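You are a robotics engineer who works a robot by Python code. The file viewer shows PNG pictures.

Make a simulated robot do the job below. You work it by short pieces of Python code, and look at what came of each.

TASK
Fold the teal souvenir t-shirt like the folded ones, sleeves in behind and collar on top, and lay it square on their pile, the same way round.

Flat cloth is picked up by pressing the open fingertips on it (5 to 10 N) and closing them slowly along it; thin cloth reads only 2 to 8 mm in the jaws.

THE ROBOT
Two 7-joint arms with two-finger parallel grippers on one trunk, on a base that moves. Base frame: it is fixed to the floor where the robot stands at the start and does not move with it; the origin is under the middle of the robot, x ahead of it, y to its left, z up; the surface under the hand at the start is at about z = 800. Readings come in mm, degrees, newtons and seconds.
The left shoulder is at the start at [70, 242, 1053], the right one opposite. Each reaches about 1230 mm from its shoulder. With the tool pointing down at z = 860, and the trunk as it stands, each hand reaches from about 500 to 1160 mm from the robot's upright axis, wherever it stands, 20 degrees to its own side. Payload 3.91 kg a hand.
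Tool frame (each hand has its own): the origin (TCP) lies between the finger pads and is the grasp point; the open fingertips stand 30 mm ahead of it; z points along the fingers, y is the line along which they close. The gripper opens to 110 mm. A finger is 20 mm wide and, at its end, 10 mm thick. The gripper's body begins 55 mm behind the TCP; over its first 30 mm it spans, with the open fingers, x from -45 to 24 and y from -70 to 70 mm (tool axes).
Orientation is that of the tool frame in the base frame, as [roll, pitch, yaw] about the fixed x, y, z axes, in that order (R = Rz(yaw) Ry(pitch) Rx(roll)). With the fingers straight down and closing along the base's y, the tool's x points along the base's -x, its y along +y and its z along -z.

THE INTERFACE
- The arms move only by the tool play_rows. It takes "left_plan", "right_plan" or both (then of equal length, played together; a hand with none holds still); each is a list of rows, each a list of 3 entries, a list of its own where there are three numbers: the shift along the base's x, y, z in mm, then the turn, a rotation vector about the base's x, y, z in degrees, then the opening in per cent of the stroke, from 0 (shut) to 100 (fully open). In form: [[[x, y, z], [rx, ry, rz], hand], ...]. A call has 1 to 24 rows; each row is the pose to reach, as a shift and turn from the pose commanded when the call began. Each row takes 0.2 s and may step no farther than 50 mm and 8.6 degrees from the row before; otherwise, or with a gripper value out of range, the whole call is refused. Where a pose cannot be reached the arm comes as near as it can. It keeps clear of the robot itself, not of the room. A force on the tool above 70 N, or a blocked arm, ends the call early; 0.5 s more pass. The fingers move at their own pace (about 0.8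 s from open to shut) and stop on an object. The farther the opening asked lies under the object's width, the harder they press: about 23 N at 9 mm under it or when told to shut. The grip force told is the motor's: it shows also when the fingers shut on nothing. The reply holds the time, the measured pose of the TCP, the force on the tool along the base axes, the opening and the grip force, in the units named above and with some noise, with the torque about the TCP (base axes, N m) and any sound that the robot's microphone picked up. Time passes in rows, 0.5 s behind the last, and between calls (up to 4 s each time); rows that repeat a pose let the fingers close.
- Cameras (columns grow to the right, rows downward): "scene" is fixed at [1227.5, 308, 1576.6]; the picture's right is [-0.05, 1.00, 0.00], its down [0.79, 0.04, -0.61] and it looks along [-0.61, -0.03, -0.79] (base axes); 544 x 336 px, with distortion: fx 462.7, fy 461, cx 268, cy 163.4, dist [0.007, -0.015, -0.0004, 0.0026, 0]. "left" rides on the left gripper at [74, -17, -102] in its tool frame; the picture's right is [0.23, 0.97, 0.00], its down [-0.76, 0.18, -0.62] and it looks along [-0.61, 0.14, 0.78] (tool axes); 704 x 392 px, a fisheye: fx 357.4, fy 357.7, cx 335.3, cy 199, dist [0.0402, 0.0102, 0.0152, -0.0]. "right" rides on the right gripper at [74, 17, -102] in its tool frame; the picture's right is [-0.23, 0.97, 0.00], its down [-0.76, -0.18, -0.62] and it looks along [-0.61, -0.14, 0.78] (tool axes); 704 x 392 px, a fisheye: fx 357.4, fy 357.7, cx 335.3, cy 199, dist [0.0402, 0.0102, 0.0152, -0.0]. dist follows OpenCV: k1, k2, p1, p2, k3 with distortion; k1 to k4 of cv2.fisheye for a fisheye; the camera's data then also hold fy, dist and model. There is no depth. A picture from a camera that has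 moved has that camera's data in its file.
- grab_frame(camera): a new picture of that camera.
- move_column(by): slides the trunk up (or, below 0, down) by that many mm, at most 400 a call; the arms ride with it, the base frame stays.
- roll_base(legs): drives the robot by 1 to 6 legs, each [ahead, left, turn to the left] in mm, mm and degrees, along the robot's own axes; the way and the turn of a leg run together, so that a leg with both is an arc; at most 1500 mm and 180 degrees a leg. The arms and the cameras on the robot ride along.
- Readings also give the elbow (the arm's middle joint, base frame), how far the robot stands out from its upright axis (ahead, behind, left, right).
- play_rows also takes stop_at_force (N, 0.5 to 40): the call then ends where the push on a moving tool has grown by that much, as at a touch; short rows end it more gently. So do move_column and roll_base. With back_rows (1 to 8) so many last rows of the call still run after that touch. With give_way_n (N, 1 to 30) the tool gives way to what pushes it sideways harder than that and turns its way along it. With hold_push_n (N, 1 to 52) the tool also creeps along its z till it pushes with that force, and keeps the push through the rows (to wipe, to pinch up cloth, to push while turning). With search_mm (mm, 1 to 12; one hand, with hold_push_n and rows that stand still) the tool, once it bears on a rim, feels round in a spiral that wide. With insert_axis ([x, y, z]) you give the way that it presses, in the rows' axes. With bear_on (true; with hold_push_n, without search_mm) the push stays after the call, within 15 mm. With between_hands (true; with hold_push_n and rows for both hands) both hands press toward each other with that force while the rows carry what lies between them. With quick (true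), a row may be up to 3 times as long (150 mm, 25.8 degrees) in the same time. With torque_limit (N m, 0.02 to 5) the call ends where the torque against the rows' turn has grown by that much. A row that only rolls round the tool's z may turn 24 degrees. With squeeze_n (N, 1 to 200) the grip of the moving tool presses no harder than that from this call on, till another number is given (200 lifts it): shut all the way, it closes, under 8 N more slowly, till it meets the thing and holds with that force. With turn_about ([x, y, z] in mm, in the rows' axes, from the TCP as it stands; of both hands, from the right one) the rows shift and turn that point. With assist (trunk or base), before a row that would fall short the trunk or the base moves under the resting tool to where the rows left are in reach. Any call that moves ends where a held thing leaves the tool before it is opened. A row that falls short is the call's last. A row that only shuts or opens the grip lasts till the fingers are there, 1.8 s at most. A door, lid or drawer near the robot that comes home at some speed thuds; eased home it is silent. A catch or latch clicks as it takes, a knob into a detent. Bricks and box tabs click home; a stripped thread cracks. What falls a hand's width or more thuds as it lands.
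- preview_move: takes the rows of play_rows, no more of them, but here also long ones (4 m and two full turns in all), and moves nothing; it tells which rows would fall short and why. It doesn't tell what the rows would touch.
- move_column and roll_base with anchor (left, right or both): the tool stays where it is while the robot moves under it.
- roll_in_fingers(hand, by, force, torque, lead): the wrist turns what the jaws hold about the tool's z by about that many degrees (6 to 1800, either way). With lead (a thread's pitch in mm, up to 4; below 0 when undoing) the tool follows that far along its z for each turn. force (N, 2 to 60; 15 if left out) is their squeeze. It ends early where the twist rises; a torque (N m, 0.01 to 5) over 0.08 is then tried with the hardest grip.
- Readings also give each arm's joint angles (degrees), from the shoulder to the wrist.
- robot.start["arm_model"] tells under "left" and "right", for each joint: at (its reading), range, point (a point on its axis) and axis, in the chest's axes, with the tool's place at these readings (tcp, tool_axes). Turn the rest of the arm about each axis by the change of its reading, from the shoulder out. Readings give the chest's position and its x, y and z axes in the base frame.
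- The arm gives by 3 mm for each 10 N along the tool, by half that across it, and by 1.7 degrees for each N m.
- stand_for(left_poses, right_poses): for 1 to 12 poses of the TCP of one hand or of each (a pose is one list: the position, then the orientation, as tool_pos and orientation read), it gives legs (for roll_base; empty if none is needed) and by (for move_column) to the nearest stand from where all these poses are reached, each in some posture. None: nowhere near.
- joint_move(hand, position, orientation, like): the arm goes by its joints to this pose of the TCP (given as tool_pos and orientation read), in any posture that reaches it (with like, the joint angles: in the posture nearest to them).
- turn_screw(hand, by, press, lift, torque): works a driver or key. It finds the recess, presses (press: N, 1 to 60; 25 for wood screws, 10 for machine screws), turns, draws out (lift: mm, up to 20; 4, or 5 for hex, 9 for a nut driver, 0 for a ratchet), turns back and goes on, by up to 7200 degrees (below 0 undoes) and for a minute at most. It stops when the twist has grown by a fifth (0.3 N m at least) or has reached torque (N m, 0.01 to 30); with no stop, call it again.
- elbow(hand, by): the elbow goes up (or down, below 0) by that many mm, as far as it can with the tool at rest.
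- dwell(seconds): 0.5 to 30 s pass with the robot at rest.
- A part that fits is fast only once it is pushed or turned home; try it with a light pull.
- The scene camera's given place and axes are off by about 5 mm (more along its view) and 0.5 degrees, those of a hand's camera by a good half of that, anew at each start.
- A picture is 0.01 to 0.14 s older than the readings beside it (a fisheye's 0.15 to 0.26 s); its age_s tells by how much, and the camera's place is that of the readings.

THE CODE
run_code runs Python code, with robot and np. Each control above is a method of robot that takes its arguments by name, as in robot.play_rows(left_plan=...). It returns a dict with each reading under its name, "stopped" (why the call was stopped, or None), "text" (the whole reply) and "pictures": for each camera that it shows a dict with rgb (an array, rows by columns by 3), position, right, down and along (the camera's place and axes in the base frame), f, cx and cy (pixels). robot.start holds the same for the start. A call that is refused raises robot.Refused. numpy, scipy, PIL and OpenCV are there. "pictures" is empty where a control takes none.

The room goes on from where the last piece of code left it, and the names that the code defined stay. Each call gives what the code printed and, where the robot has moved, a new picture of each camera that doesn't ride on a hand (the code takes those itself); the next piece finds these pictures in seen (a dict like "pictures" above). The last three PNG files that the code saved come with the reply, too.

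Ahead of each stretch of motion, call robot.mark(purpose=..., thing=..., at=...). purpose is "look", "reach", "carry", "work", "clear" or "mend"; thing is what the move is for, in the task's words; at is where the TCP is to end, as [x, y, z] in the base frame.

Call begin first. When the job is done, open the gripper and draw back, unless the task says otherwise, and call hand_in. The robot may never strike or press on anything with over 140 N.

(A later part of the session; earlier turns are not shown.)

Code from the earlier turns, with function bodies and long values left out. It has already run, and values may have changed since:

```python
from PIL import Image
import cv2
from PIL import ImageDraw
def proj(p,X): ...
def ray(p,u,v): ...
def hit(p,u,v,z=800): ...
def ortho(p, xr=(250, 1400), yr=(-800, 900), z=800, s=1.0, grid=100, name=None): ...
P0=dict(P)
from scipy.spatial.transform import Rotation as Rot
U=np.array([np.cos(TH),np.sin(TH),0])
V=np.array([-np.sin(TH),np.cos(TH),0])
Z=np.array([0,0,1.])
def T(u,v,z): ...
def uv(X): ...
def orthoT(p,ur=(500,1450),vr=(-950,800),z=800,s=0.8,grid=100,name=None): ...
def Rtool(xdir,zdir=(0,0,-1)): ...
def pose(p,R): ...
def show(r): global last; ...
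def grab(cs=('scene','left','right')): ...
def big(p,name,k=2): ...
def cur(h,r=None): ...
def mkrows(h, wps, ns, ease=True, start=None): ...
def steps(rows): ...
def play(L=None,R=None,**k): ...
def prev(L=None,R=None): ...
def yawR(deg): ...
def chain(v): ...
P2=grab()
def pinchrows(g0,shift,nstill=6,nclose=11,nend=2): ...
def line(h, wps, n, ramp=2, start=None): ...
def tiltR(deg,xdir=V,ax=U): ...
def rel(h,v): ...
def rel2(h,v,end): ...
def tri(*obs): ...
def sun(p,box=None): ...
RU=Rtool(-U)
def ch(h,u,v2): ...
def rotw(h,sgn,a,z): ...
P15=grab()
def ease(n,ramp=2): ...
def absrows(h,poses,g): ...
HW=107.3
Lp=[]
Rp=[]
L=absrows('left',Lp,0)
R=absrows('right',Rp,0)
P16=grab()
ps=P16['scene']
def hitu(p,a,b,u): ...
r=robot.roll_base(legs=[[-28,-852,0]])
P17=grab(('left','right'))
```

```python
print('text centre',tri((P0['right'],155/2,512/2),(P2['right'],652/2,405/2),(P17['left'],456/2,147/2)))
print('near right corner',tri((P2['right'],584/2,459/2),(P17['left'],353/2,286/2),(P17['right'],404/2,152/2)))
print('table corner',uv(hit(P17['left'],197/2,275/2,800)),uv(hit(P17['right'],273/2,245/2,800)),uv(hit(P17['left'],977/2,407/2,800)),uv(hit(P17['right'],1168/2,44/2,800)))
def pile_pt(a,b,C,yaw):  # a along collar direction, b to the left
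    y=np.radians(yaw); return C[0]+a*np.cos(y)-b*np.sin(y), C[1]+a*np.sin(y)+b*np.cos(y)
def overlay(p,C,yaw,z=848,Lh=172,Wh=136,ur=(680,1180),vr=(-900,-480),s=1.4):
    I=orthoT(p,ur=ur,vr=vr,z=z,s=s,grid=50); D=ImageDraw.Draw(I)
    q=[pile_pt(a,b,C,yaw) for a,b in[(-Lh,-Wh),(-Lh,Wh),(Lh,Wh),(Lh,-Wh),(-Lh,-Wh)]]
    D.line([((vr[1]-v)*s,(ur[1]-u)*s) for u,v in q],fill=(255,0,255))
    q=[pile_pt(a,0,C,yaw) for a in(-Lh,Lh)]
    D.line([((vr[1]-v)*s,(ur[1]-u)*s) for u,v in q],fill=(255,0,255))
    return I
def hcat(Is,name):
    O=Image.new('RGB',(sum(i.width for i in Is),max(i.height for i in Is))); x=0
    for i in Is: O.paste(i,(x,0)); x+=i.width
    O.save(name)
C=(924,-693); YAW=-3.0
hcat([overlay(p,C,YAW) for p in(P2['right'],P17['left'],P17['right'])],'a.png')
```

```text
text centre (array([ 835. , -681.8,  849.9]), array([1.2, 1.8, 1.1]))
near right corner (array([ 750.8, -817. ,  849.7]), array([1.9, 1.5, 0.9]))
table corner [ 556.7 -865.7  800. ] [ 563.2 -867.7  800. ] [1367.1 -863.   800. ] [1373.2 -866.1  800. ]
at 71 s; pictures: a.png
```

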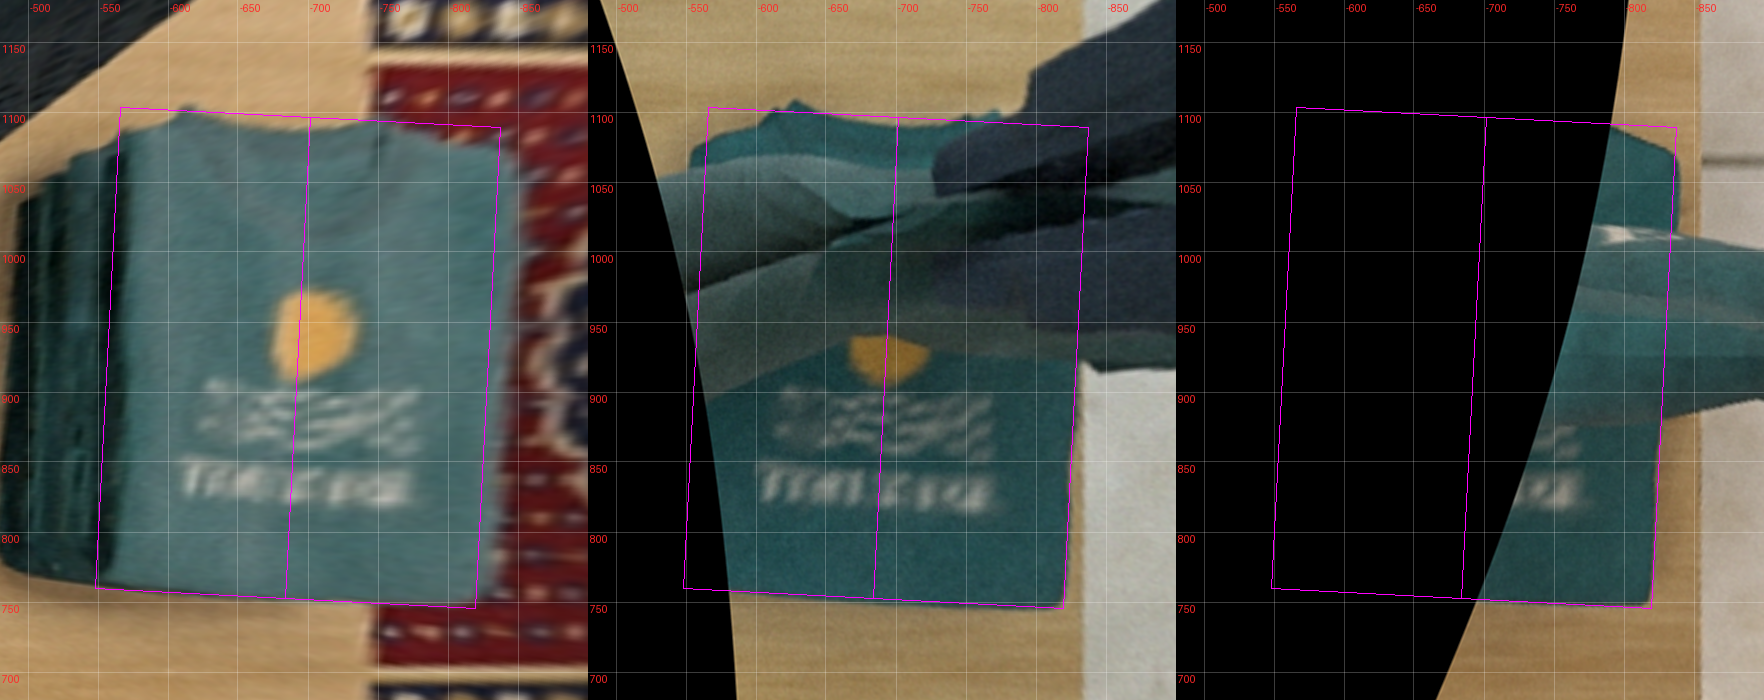

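```python
yp=np.radians(-2.5); A=np.cos(yp)*U+np.sin(yp)*V; B=np.cross(Z,A); C0=T(924,-692.5,850)
def PP(a,b,h,tilt):
    R=tiltR(tilt,B,A); return C0+a*A+b*B+h*Z-30*R.as_matrix()[:,2],R
HW=107.6
def both(wps,n,ramp=2):
    return [line(h,[(*PP(a,sg*HW,hh,t),g) for a,hh,t,g in wps],n,ramp) for h,sg in(('left',1),('right',-1))]
lay=[(178,305,7,0),(20,165,22,0),(-100,58,35,0),(-150,19,40,0)]
allw=[(200,348,4,0)]+lay+[(-170,30,30,25),(-185,60,18,40)]
prev(*[mkrows(h,[(*PP(a,sg*HW,hh,t),g) for a,hh,t,g in allw],[1]*len(allw)) for h,sg in(('left',1),('right',-1))])
L,R=both([(200,348,4,0)],11,3)
prev(L,R)
```

```text
L steps (218.1, 15.0) 7
R steps (218.1, 15.0) 7
right hand would fall short: row 5 (row 5: joint 4 at its end (1 is at the shoulder); short by 6.0 mm and 1.0 degrees; another posture of the arm reaches the last pose; with assist the robot looks for a place from which the rows are in reach)
L steps (20.2, 0.6) 11
R steps (19.4, 0.6) 11
every row is in reach
at 73 s; pictures: scene
```

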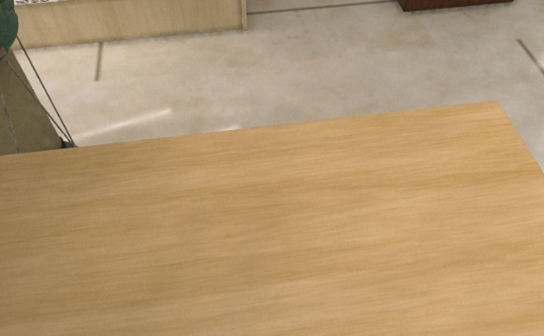

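```python
lay=[(178,305,7,0),(20,165,21,0),(-100,58,30,0),(-150,18,33,0)]
allw=[(200,348,4,0)]+lay+[(-162,22,27,22),(-178,36,18,28),(-185,80,8,40)]
prev(*[mkrows(h,[(*PP(a,sg*HW,hh,t),g) for a,hh,t,g in allw],[1]*len(allw)) for h,sg in(('left',1),('right',-1))])
robot.mark(purpose='carry',thing='teal souvenir t-shirt',at=PP(-150,-HW,18,33)[0].tolist())
r=play(L,R)
P18=grab(('left','right'))
big(P18['left'],'a.png'); big(P18['right'],'b.png')
hcat([overlay(p,(924,-692),-2.5,z=850) for p in(P18['left'],P18['right'])],'c.png')
```

```text
L steps (217.6, 14.0) 8
R steps (217.6, 14.0) 8
every row is in reach
stopped: None clock 76.0
left uvz [1126.7 -593.1 1227.5] ori [176.2, 0.1, 98.8] F [ 0.2 -0.2 -0.8] w 8.1 gf 19.2 elb [ 716.6 -298.9 1287. ] q [116.7, 15.6, -95.9, 57.4, 108.3, -101.3, -51.4]
right uvz [1117.2 -808.1 1227.4] ori [176.0, 0.3, 98.6] F [ 0.1 -0.1 -0.9] w 7.8 gf 21.5 elb [  686.5 -1089.1  1328. ] q [124.4, 24.6, -109.8, 65.1, -63.6, 96.1, -48.8]
at 76 s; pictures: scene, a.png, b.png, c.png
```

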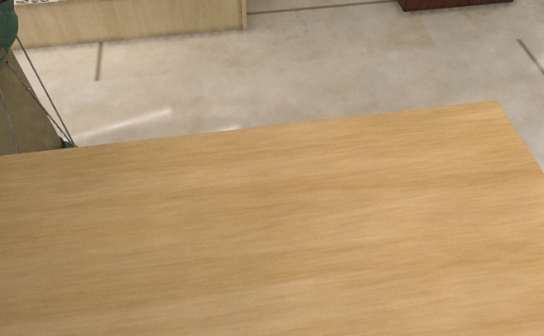

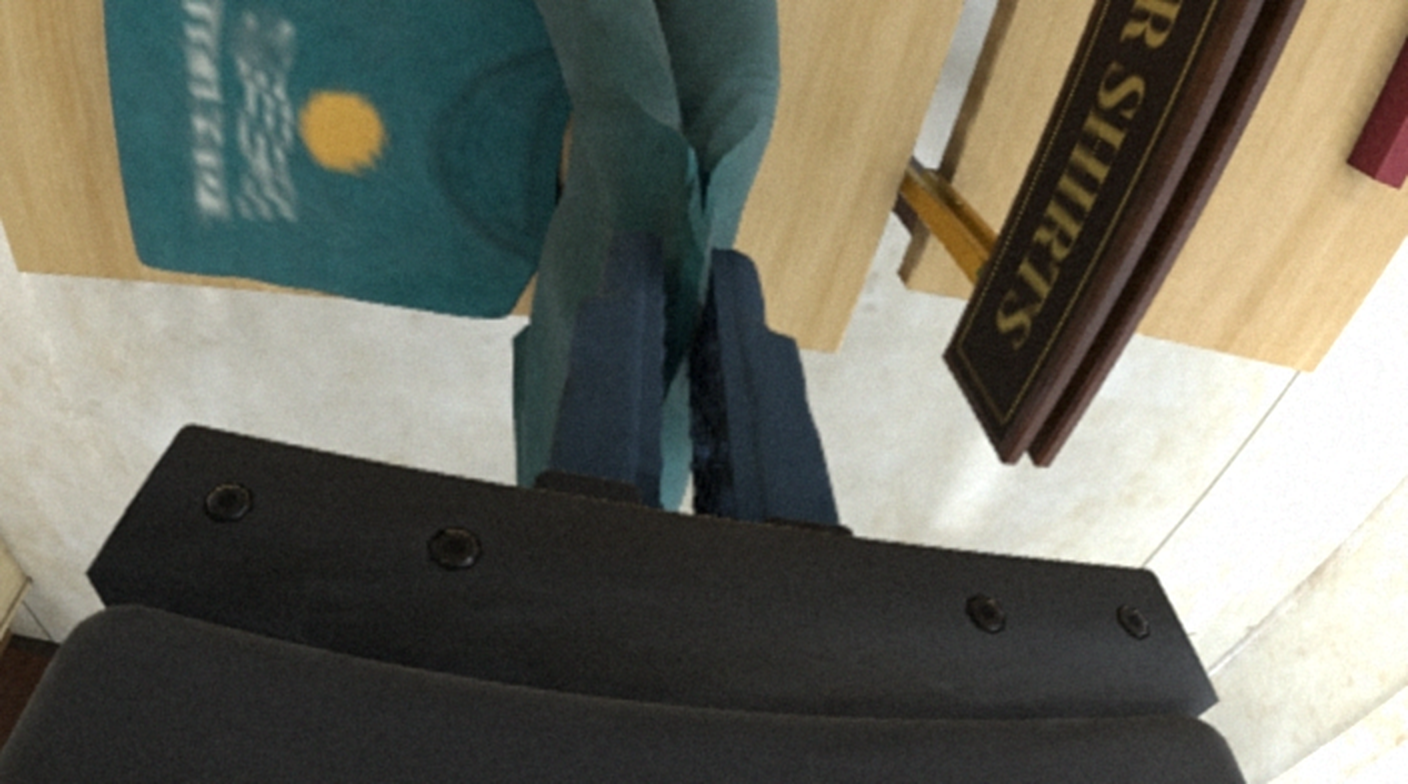

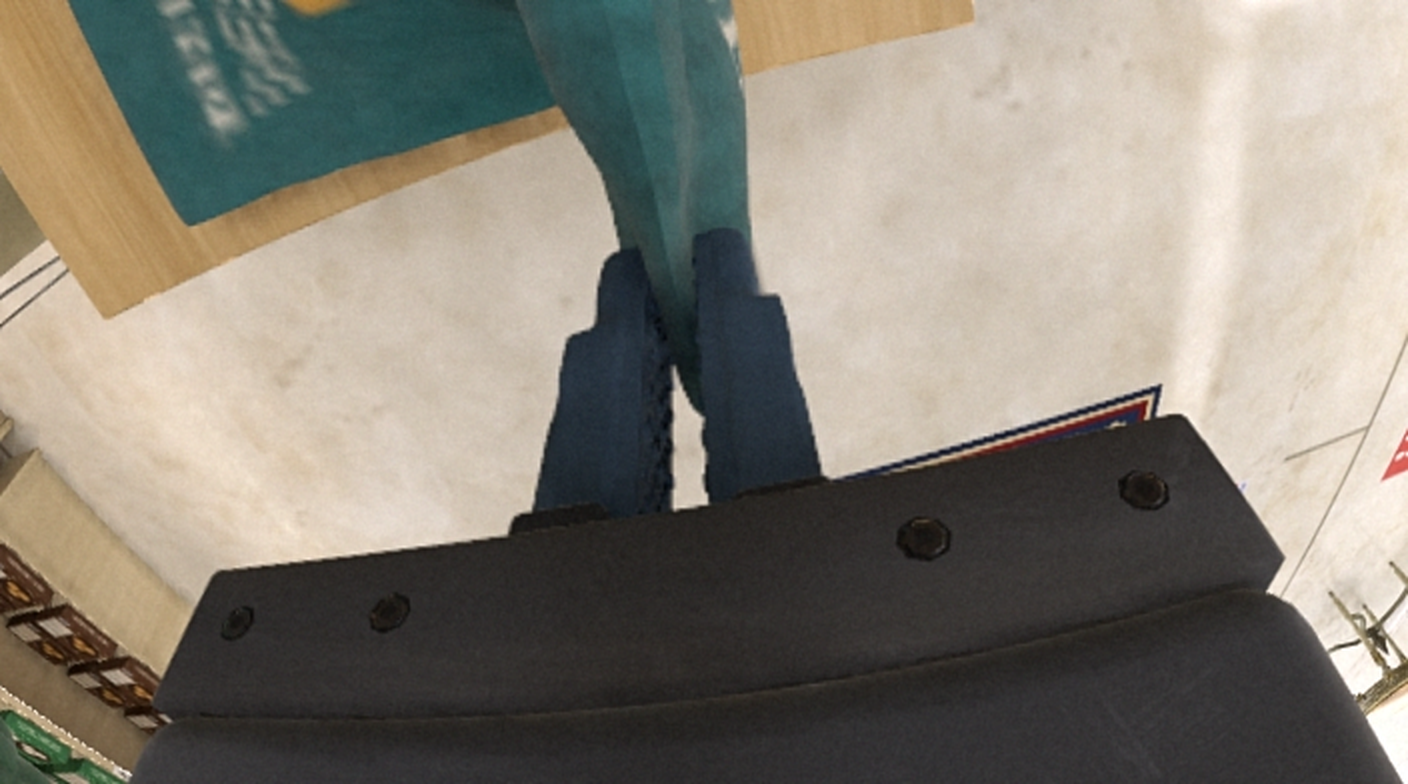

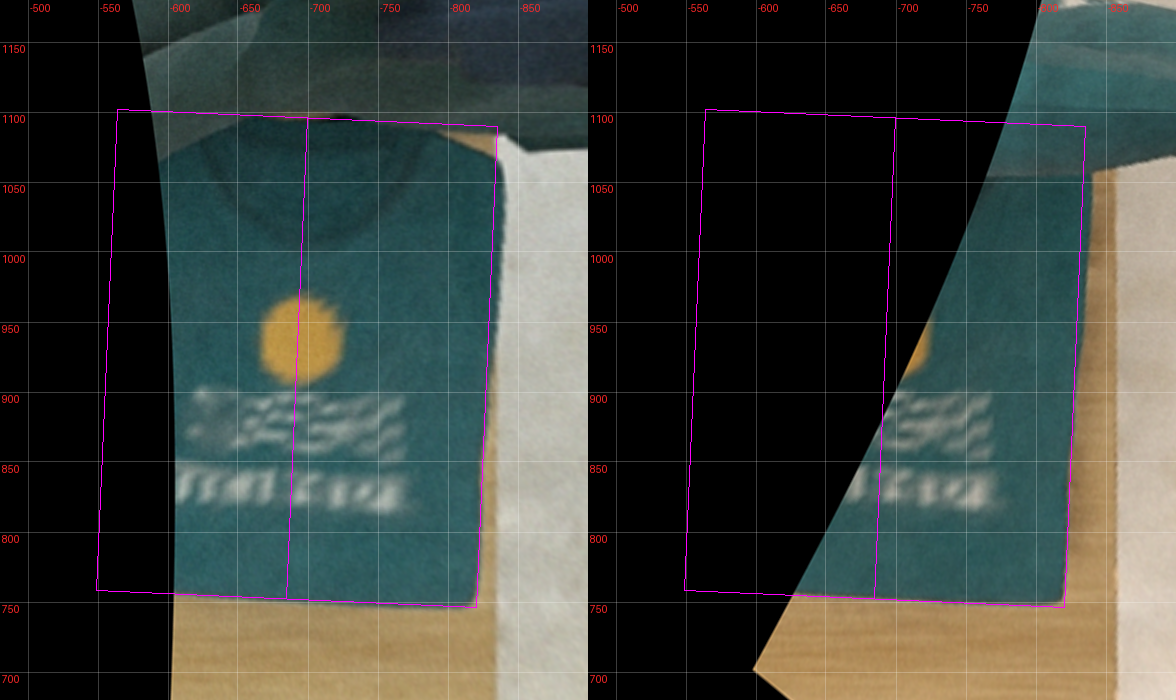

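```python
L,R=both(lay,24,2)
prev(L,R)
r=play(L,R)
P19=grab(('left','right'))
big(P19['left'],'a.png'); big(P19['right'],'b.png')
hcat([overlay(p,(924,-692),-2.5,z=868) for p in(P19['left'],P19['right'])],'c.png')
```

```text
L steps (23.2, 1.5) 24
R steps (23.2, 1.5) 24
every row is in reach
stopped: None clock 82.3
left uvz [ 762.3 -577.7  895.3] ori [146.5, -0.1, 98.7] F [3.5 0.  5.4] w 8.4 gf 20.9 elb [ 649.9  -89.9 1187. ] q [109.3, 40.1, -109.3, 139.3, 60.1, -78.6, 10.3]
right uvz [ 752.9 -792.1  895.4] ori [146.7, -0.2, 98.7] F [3.4 0.2 3.3] w 7.8 gf 21.8 elb [  626.  -1245.3  1263. ] q [123.0, 43.2, -124.4, 143.1, -118.8, 72.4, 18.6]
at 82 s; pictures: scene, a.png, b.png, c.png
```

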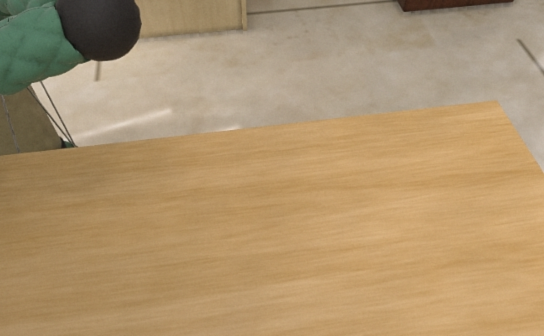

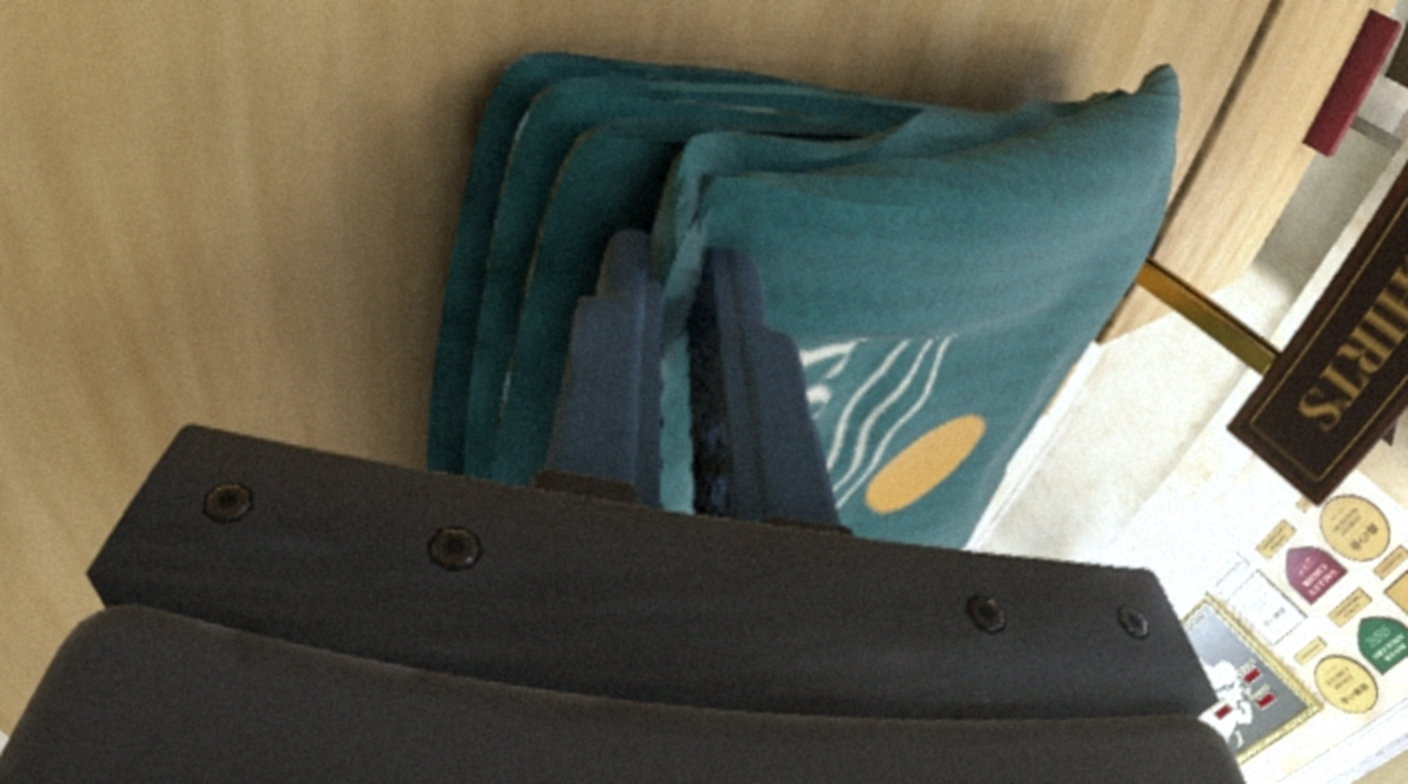

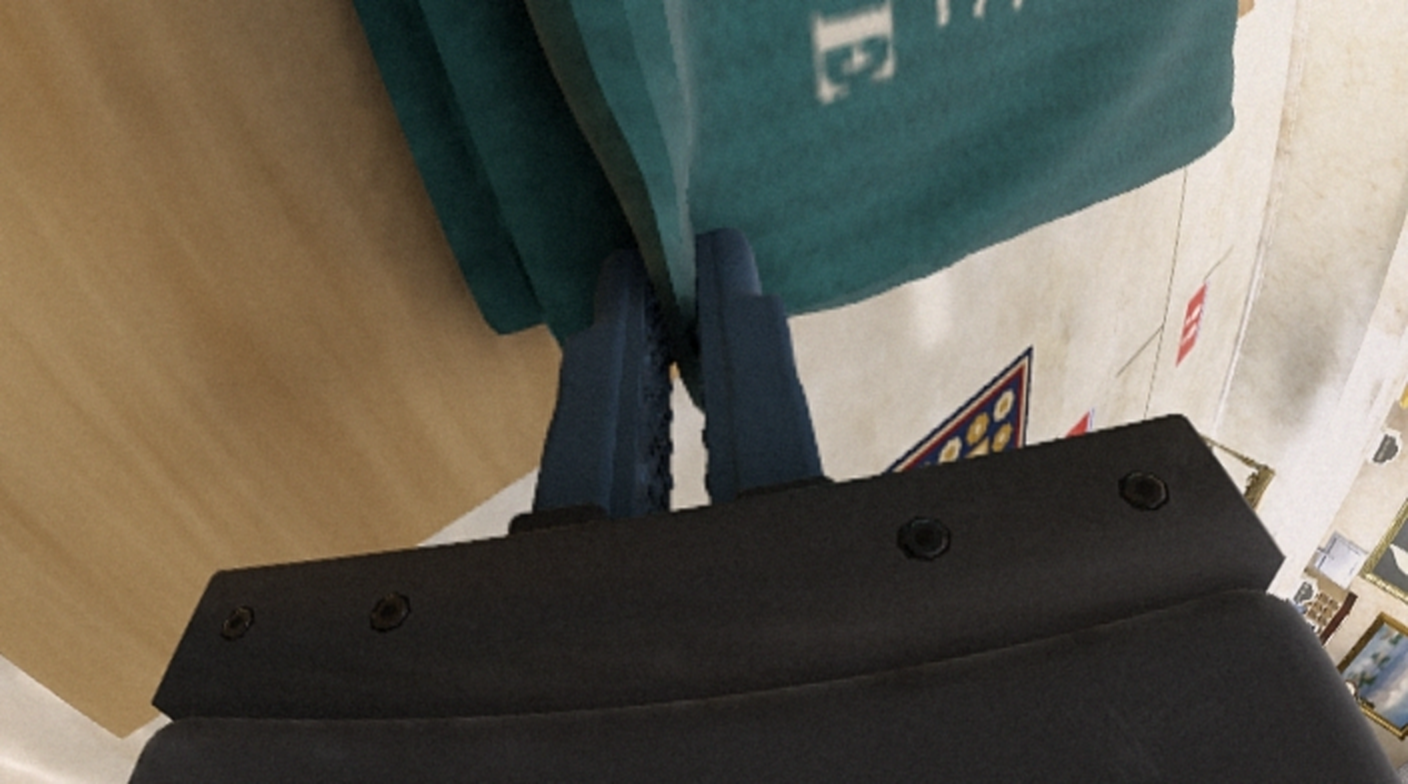

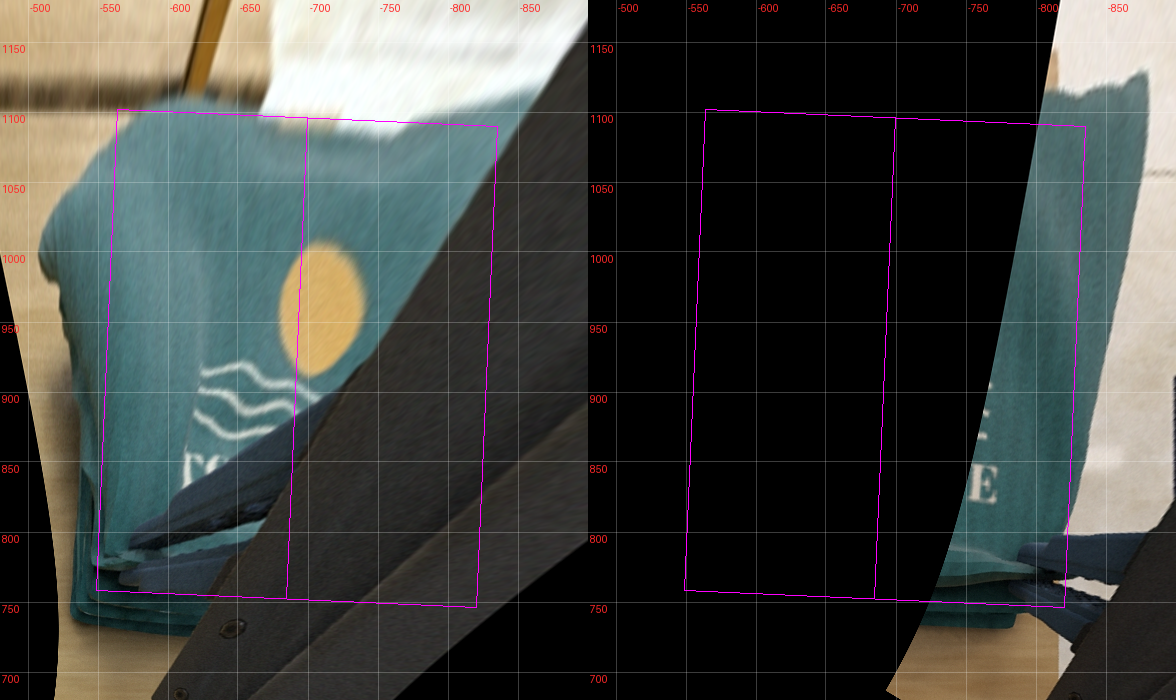

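```python
ps=P15['scene']
print('hem hanging',uv(hit(ps,543/2,370/2,868)),uv(hit(ps,635/2,637/2,868)),'shoulder',uv(hit(ps,700/2,645/2,865)))
ps=P16['scene']
print('shoulders hanging',uv(hit(ps,380/2,590/2,925)),uv(hit(ps,846/2,585/2,925)))
robot.mark(purpose='clear',thing='teal souvenir t-shirt',at=T(915,-520,1190).tolist())
def rel3(h,sg,ends):
    w=[(*PP(-150,sg*HW,26,33),20),(*PP(-163,sg*HW,29,27),24),(*PP(-181,sg*HW,40,17),30),(*PP(-188,sg*HW,90,7),45)]+ends
    return mkrows(h,w,[3,2,2,3,4,6])
RB=Rtool(B)
L=rel3('left',1,[(T(790,-560,1060),RB,75),(T(925,-515,1200),RB,100)])
R=rel3('right',-1,[(T(745,-850,1030),RB,70),(T(760,-930,1100),RB,100)])
prev(L,R)
r=play(L,R)
P20=grab(('left','right'))
big(P20['left'],'a.png')
overlay(P20['left'],(924,-692),-2.5,z=872,ur=(680,1180),vr=(-930,-450),s=2).save('b.png')
```

```text
hem hanging [771.2 144.8 868. ] [1030.3  175.7  868. ] shoulder [1042.7  224.1  865. ]
shoulders hanging [987.8  -9.9 925. ] [1034.3  327.2  925. ]
L steps (37.3, 5.0) 20
R steps (24.9, 5.0) 20
every row is in reach
stopped: None clock 87.1
left uvz [ 925.2 -515.3 1198.5] ori [-179.6, 0.1, 98.5] F [ 0.4 -0.2 -0.1] w 110.0 gf 0.0 elb [ 627. -118. 1286.] q [121.1, 36.7, -95.6, 94.9, 116.0, -100.6, -34.8]
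right uvz [ 760.2 -930.6 1097.8] ori [-179.6, -0.1, 98.8] F [-0.1 -0.2 -0.3] w 110.0 gf 0.0 elb [  484.6 -1351.9  1264. ] q [137.3, 59.9, -115.2, 124.8, -62.3, 91.4, -26.0]
at 87 s; pictures: scene, a.png, b.png
```

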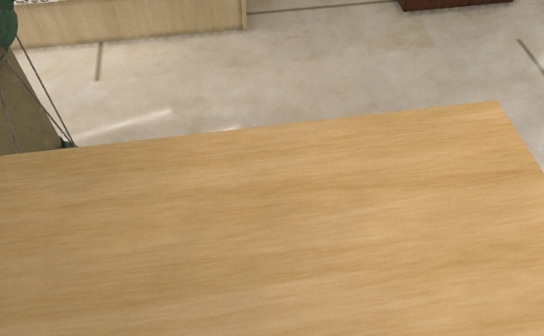

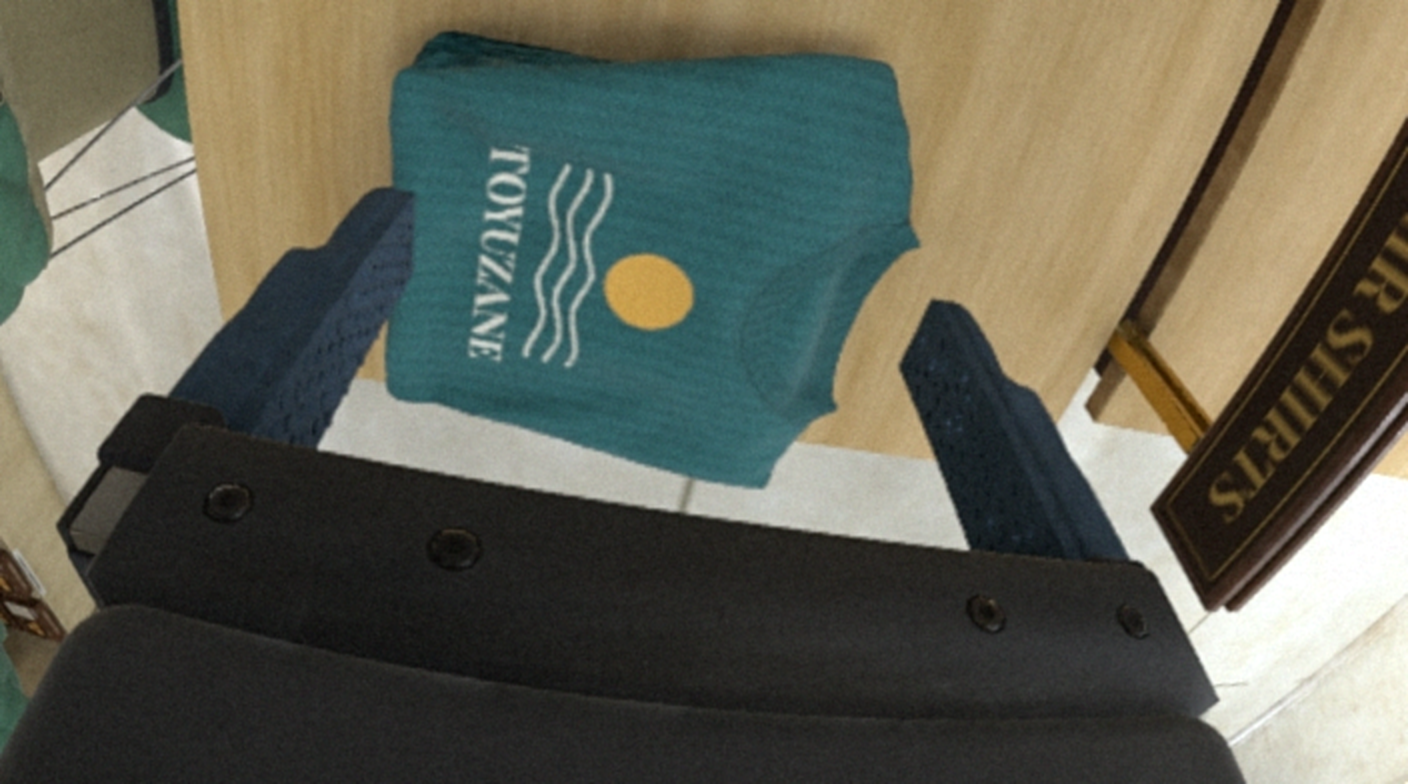

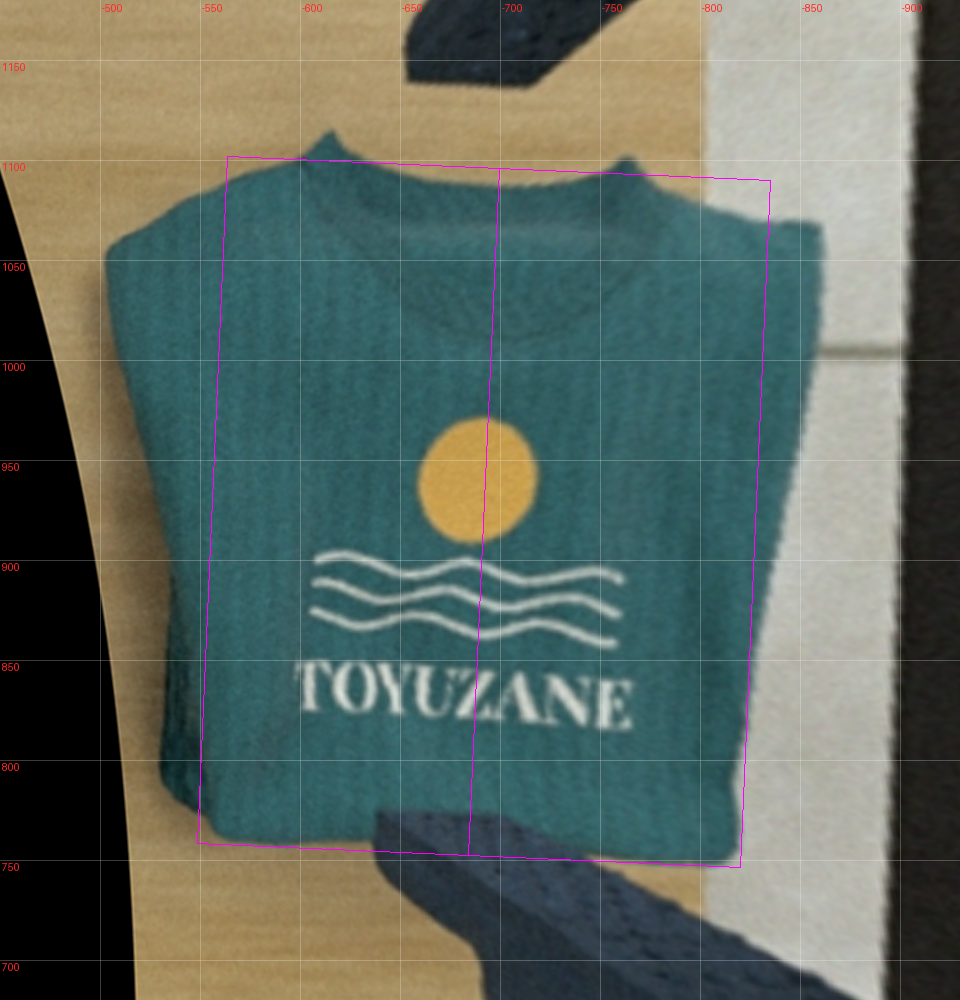

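```python
def avg(cam,n=8):
    ps=[robot.grab_frame(camera=cam)['pictures'][cam] for i in range(n)]
    p=dict(ps[-1]); p['rgb']=np.mean([q['rgb'].astype('f4') for q in ps],0).round().astype('u1'); return p
Cp=T(924,-692,0)
def ab(X): d=np.asarray(X,float)-Cp; return np.array([d@A,d@B,d[2]]).round(1)
def AB(a,b,z): return Cp+a*A+b*B+z*Z
def orthoP(p,ar=(-220,230),br=(-230,230),z=870,s=2,grid=50,gain=None):
    a=np.arange(ar[1],ar[0],-1/s); b=np.arange(br[1],br[0],-1/s)
    Bb,Aa=np.meshgrid(b,a); G=Cp+Aa[...,None]*A+Bb[...,None]*B+z*Z
    u,v,ok=proj(p,G); u=np.where(ok,u,-10); v=np.where(ok,v,-10)
    im=cv2.remap(p['rgb'],u.astype('f4'),v.astype('f4'),cv2.INTER_CUBIC)
    if gain: im=np.repeat(np.clip((im[...,1:2].astype('f4')-gain[0])*255/(gain[1]-gain[0]),0,255),3,2).astype('u1')
    I=Image.fromarray(im); D=ImageDraw.Draw(I,'RGBA')
    if grid:
        for x in range(int(np.ceil(ar[0]/grid))*grid,int(ar[1]),grid):
            r=(ar[1]-x)*s; D.line([(0,r),(I.width,r)],fill=(255,255,255,50)); D.text((2,r+1),str(x),fill=(255,40,40,255))
        for y in range(int(np.ceil(br[0]/grid))*grid,int(br[1]),grid):
            c=(br[1]-y)*s; D.line([(c,0),(c,I.height)],fill=(255,255,255,50)); D.text((c+2,2),str(y),fill=(255,40,40,255))
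    return I
pl=avg('left',12)
hcat([orthoP(pl),orthoP(pl,gain=(70,125),grid=0)],'a.png')
im=P16['scene']['rgb'][130:336,160:460]
Image.fromarray(np.clip(im.astype('f4')*1.7,0,255).astype('u1')).resize((1200,824),Image.BICUBIC).save('b.png')
print(ab(pl['position']), ab(hit(pl,*sun(pl),875)), tri((pl,*sun(pl)),(P19['left'],*sun(P19['left']))))
```

```text
[ -22.2  249.9 1300.2] [ 15.    6.7 875. ] (array([ 936.3, -694.1,  872.8]), array([6.8, 6.8]))
at 87 s; pictures: a.png, b.png
```

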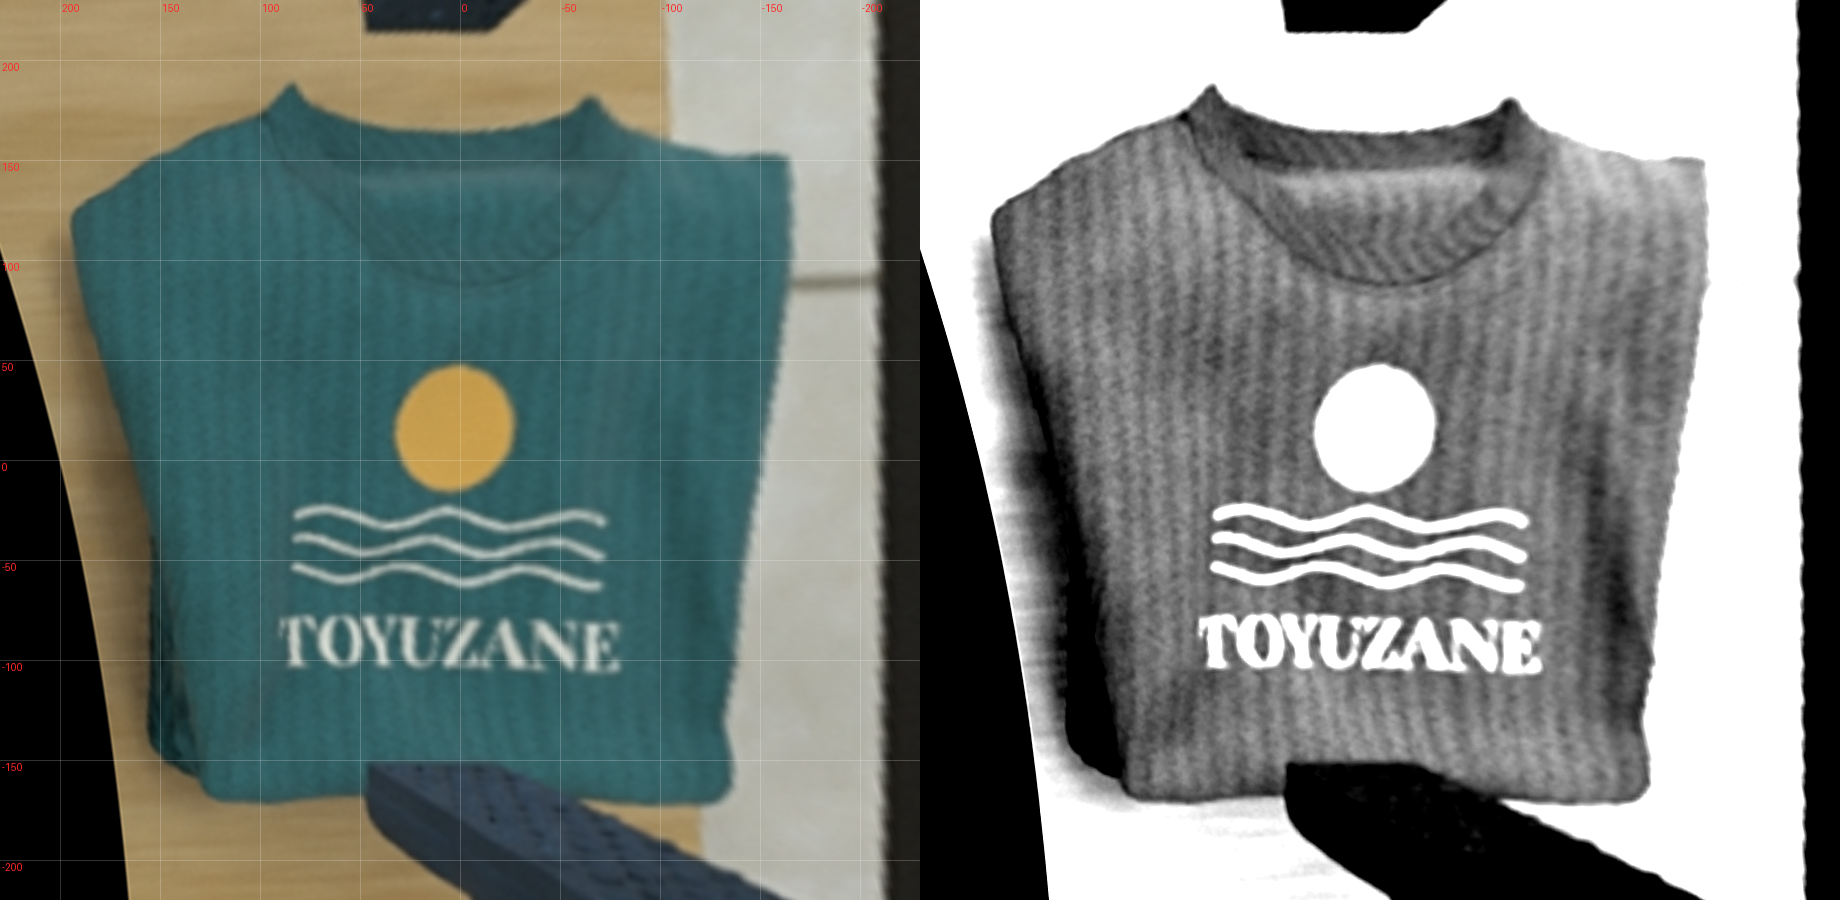

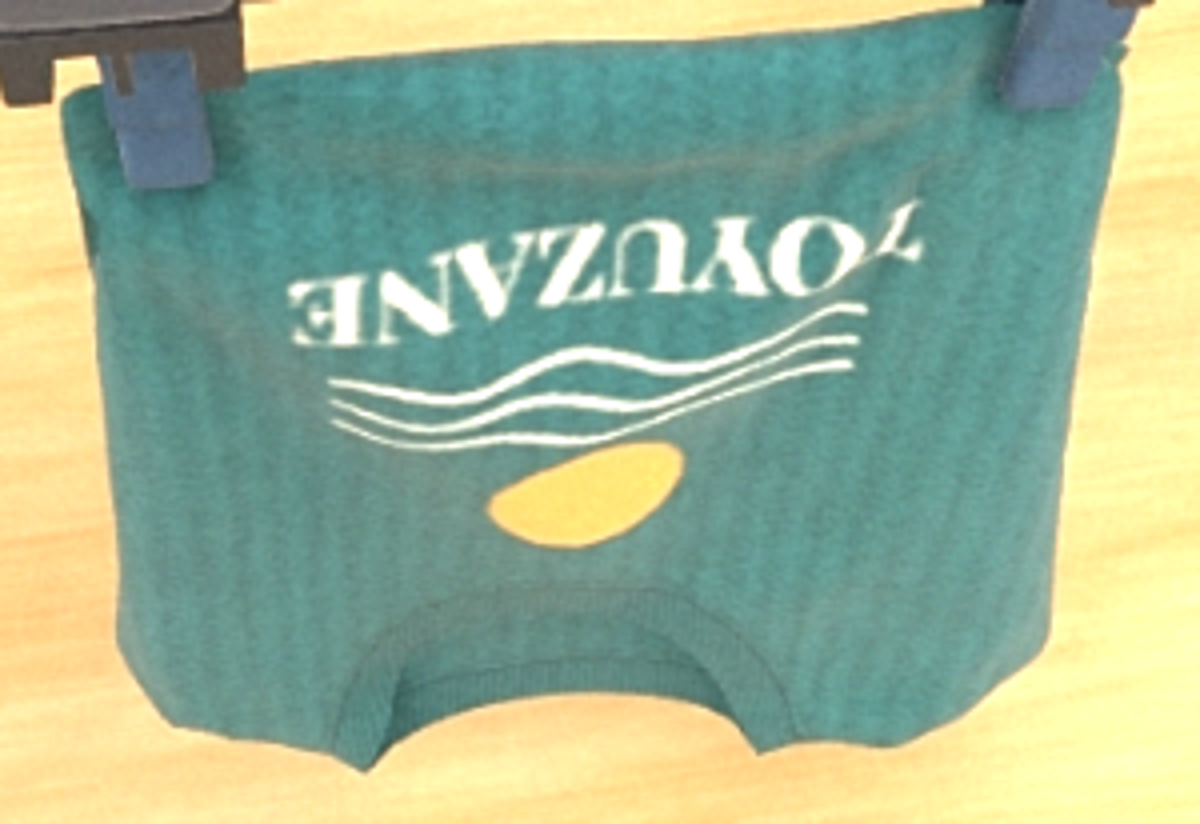

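```python
def RA(t,yaw=0):  # tool x toward the collar end; t>0: fingers lean toward the robot
    a=np.radians(t); return Rot.from_rotvec(np.radians(yaw)*Z)*Rtool(A,-np.sin(a)*A-np.cos(a)*Z)
def show(r):
    print('stopped:',r['stopped'],'clock',r['clock'])
    for h in('left','right'):
        F=np.array(r[h+'_contact_force'])
        print(h,'abz',ab(r[h+'_tool_pos']),'ori',r[h+'_orientation'],'F',np.round([F@A,F@B,F[2]],1),'w',r[h+'_gripper_width'],'gf',r[h+'_grasp_force'],'elb',uv(r[h+'_elbow']),'q',r[h+'_joint angles'])
    global last; last=r
L=line('left',[(AB(170,135,1000),RA(10,25),100),(AB(218,120,910),RA(22),100)],17)
R=line('right',[(AB(130,-140,985),RA(10,25),100),(AB(218,-105,910),RA(22),100)],17)
prev(L,R)
```

```text
L steps (27.2, 6.2) 17
R steps (33.2, 6.2) 17
every row is in reach
at 87 s; pictures: scene
```

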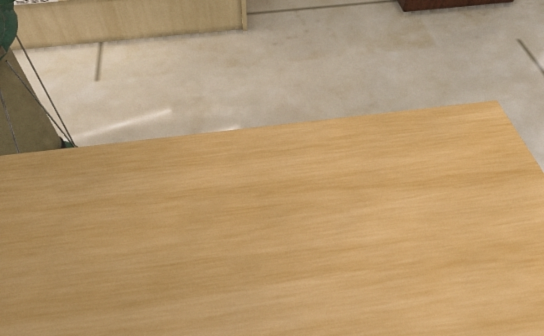

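```python
robot.mark(purpose='mend',thing='teal souvenir t-shirt',at=AB(218,120,910).tolist())
r=play(L,R)
P21={c:avg(c,8) for c in('left','right')}
def bright(p,name,box=None,k=2,g=1.5):
    im=p['rgb'] if box is None else p['rgb'][box[1]:box[3],box[0]:box[2]]
    im=(255*(im/255.)**(1/g)).astype('u1')
    I=Image.fromarray(im).resize((int(im.shape[1]*k),int(im.shape[0]*k)),Image.BICUBIC); I.save(name); return I
bright(P21['left'],'a.png'); bright(P21['right'],'b.png')
```

```text
stopped: None clock 91.6
left abz [218.5 119.3 908.7] ori [179.8, 22.1, 8.8] F [0.6 0.1 0. ] w 110.0 gf 0.1 elb [ 775.3 -326.8 1096. ] q [94.9, 12.5, -95.4, 49.4, 108.6, -107.6, -145.3]
right abz [ 217.6 -104.3  909.7] ori [180.0, 22.3, 8.7] F [-0.2 -0.4 -0.3] w 110.0 gf 0.1 elb [  761.9 -1037.8  1201. ] q [108.8, 18.7, -125.9, 58.4, -46.6, 94.1, 33.1]
at 92 s; pictures: scene, a.png, b.png
```

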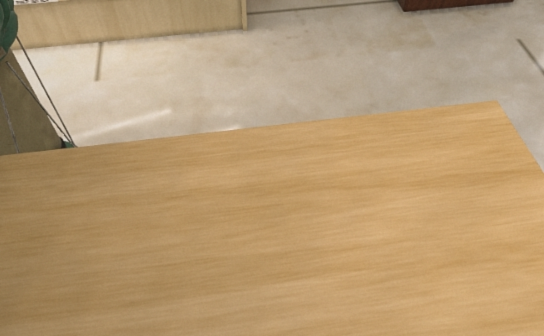

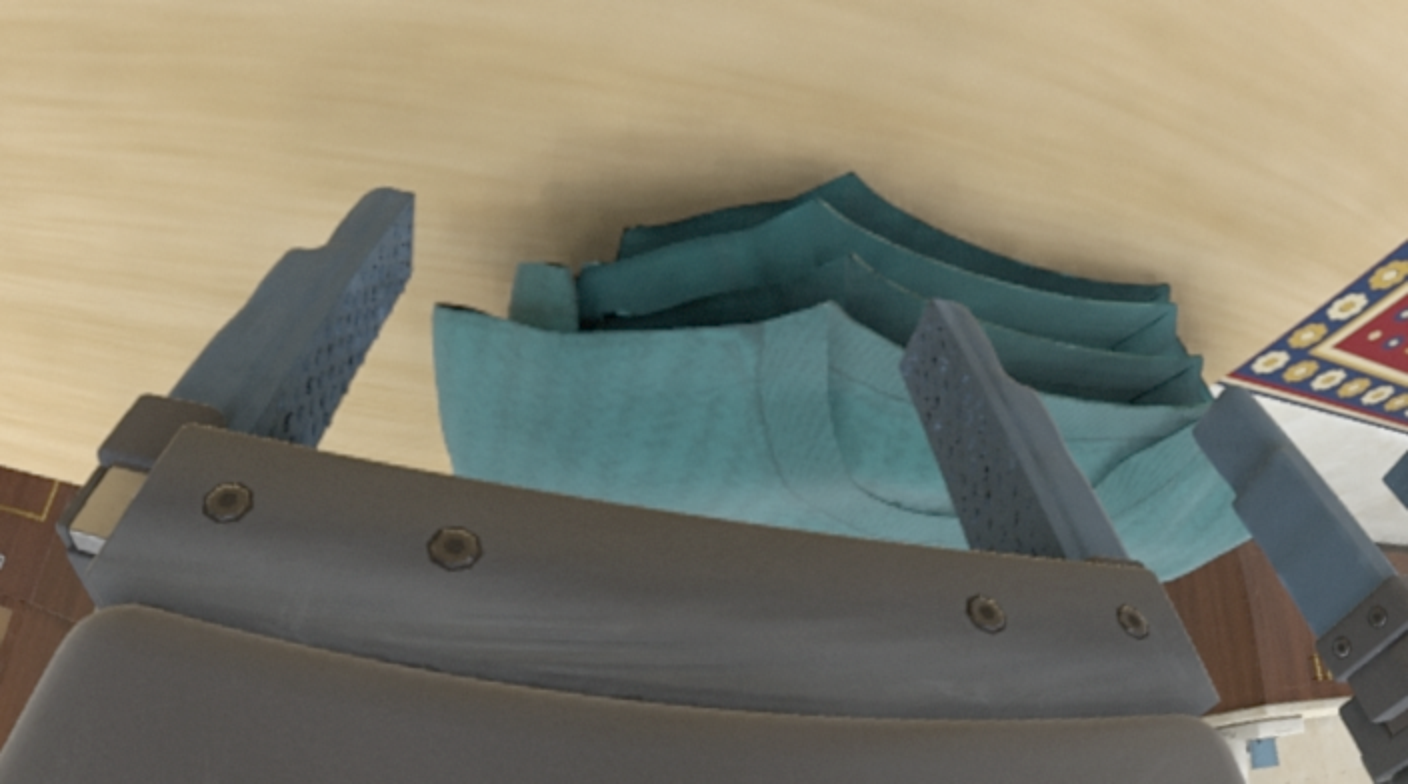

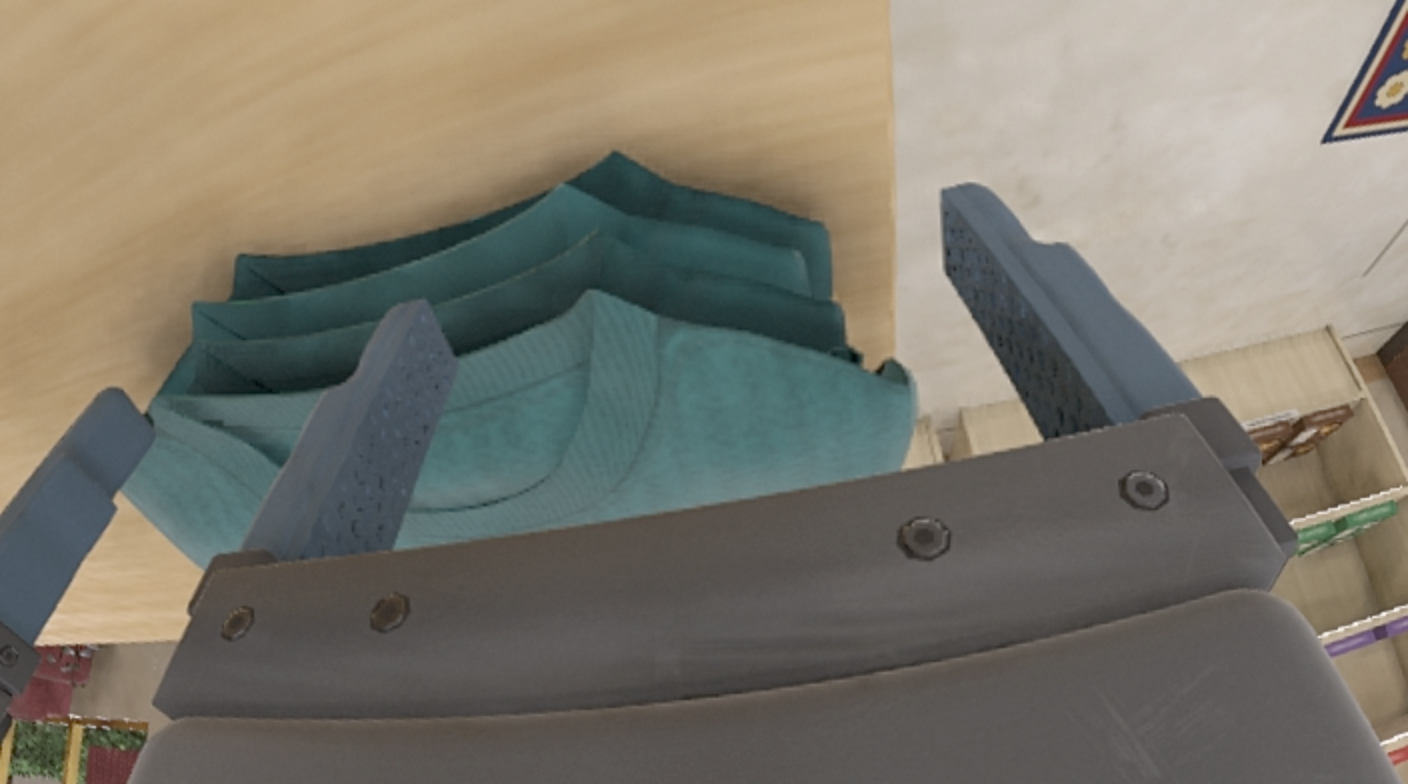

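```python
def triP(*obs):
    X,res=tri(*obs); return ab(T(*X)),res
def px(p,a,b,z): u,v,_=proj(p,AB(a,b,z)); return (p,float(u),float(v))
l,rr=P21['left'],P21['right']
print('cams',ab(l['position']),ab(rr['position']))
print('colL',triP((l,832/2,301/2),(rr,150/2,401/2),px(pl,188,84,870)))
print('colR',triP((l,1213/2,405/2),(rr,592/2,290/2),px(pl,182,-65,870)))
print('neckL',triP((l,757/2,324/2),px(pl,171,99,870)))
print('neckR',triP((rr,660/2,318/2),px(pl,166,-81,870)))
print('cornerL',triP((l,436/2,310/2),px(pl,122,195,870)))
print('cornerR',triP((rr,914/2,380/2),px(pl,151,-166,870)))
print('pile top colL',triP((l,853/2,253/2),(rr,196/2,341/2)),'colR',triP((l,1200/2,355/2),(rr,597/2,229/2)))
print('pile 2 colL',triP((l,820/2,197/2),(rr,192/2,302/2)),'colR',triP((l,1172/2,303/2),(rr,566/2,183/2)))
print('pile 1 colL',triP((l,852/2,172/2),(rr,238/2,254/2)),'colR',triP((l,1168/2,284/2),(rr,614/2,151/2)))
for z in(825,835,845,855): print(z,'hemL',ab(hit(l,520/2,263/2,z)),ab(hit(l,572/2,268/2,z)),'pile shoulder R',ab(hit(rr,840/2,305/2,z)),'bit R',ab(hit(rr,850/2,350/2,z)))
bright(l,'a.png',box=(190,70,480,230),k=5,g=1.9); bright(rr,'b.png',box=(230,60,490,240),k=5,g=1.9)
```

```text
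cams [325.7 136.4 975.1] [ 324.2 -121.2  976.9]
colL (array([191. ,  77. , 861.9]), array([3.1, 3.7, 3.9]))
colR (array([186.6, -77.5, 858.5]), array([0.8, 3.9, 3.8]))
neckL (array([176.1,  92.3, 859.6]), array([3., 3.]))
neckR (array([169.5, -92.1, 860. ]), array([3.2, 3.2]))
cornerL (array([129.8, 187.7, 843.4]), array([4., 4.]))
cornerR (array([ 146.8, -159. ,  880.9]), array([2.7, 2.7]))
pile top colL (array([186.1,  64.5, 838.6]), array([2.2, 2.2])) colR (array([184.8, -82. , 837. ]), array([1.7, 1.7]))
pile 2 colL (array([186.3,  73.9, 819.2]), array([2.2, 2.2])) colR (array([186.1, -73.3, 816.5]), array([1.7, 1.7]))
pile 1 colL (array([182.9,  60.2, 798.7]), array([1.8, 1.8])) colR (array([178.4, -86.5, 797.8]), array([1.9, 1.9]))
825 hemL [137.7 159.5 825. ] [140.1 142.  825. ] pile shoulder R [ 106.1 -151.5  825. ] bit R [  73.3 -155.3  825. ]
835 hemL [150.2 157.9 835. ] [152.5 141.6 835. ] pile shoulder R [ 120.4 -149.5  835. ] bit R [  89.8 -153.1  835. ]
845 hemL [162.7 156.4 845. ] [164.8 141.3 845. ] pile shoulder R [ 134.8 -147.5  845. ] bit R [ 106.3 -150.8  845. ]
855 hemL [175.3 154.8 855. ] [177.2 140.9 855. ] pile shoulder R [ 149.1 -145.5  855. ] bit R [ 122.8 -148.6  855. ]
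at 92 s; pictures: a.png, b.png
```

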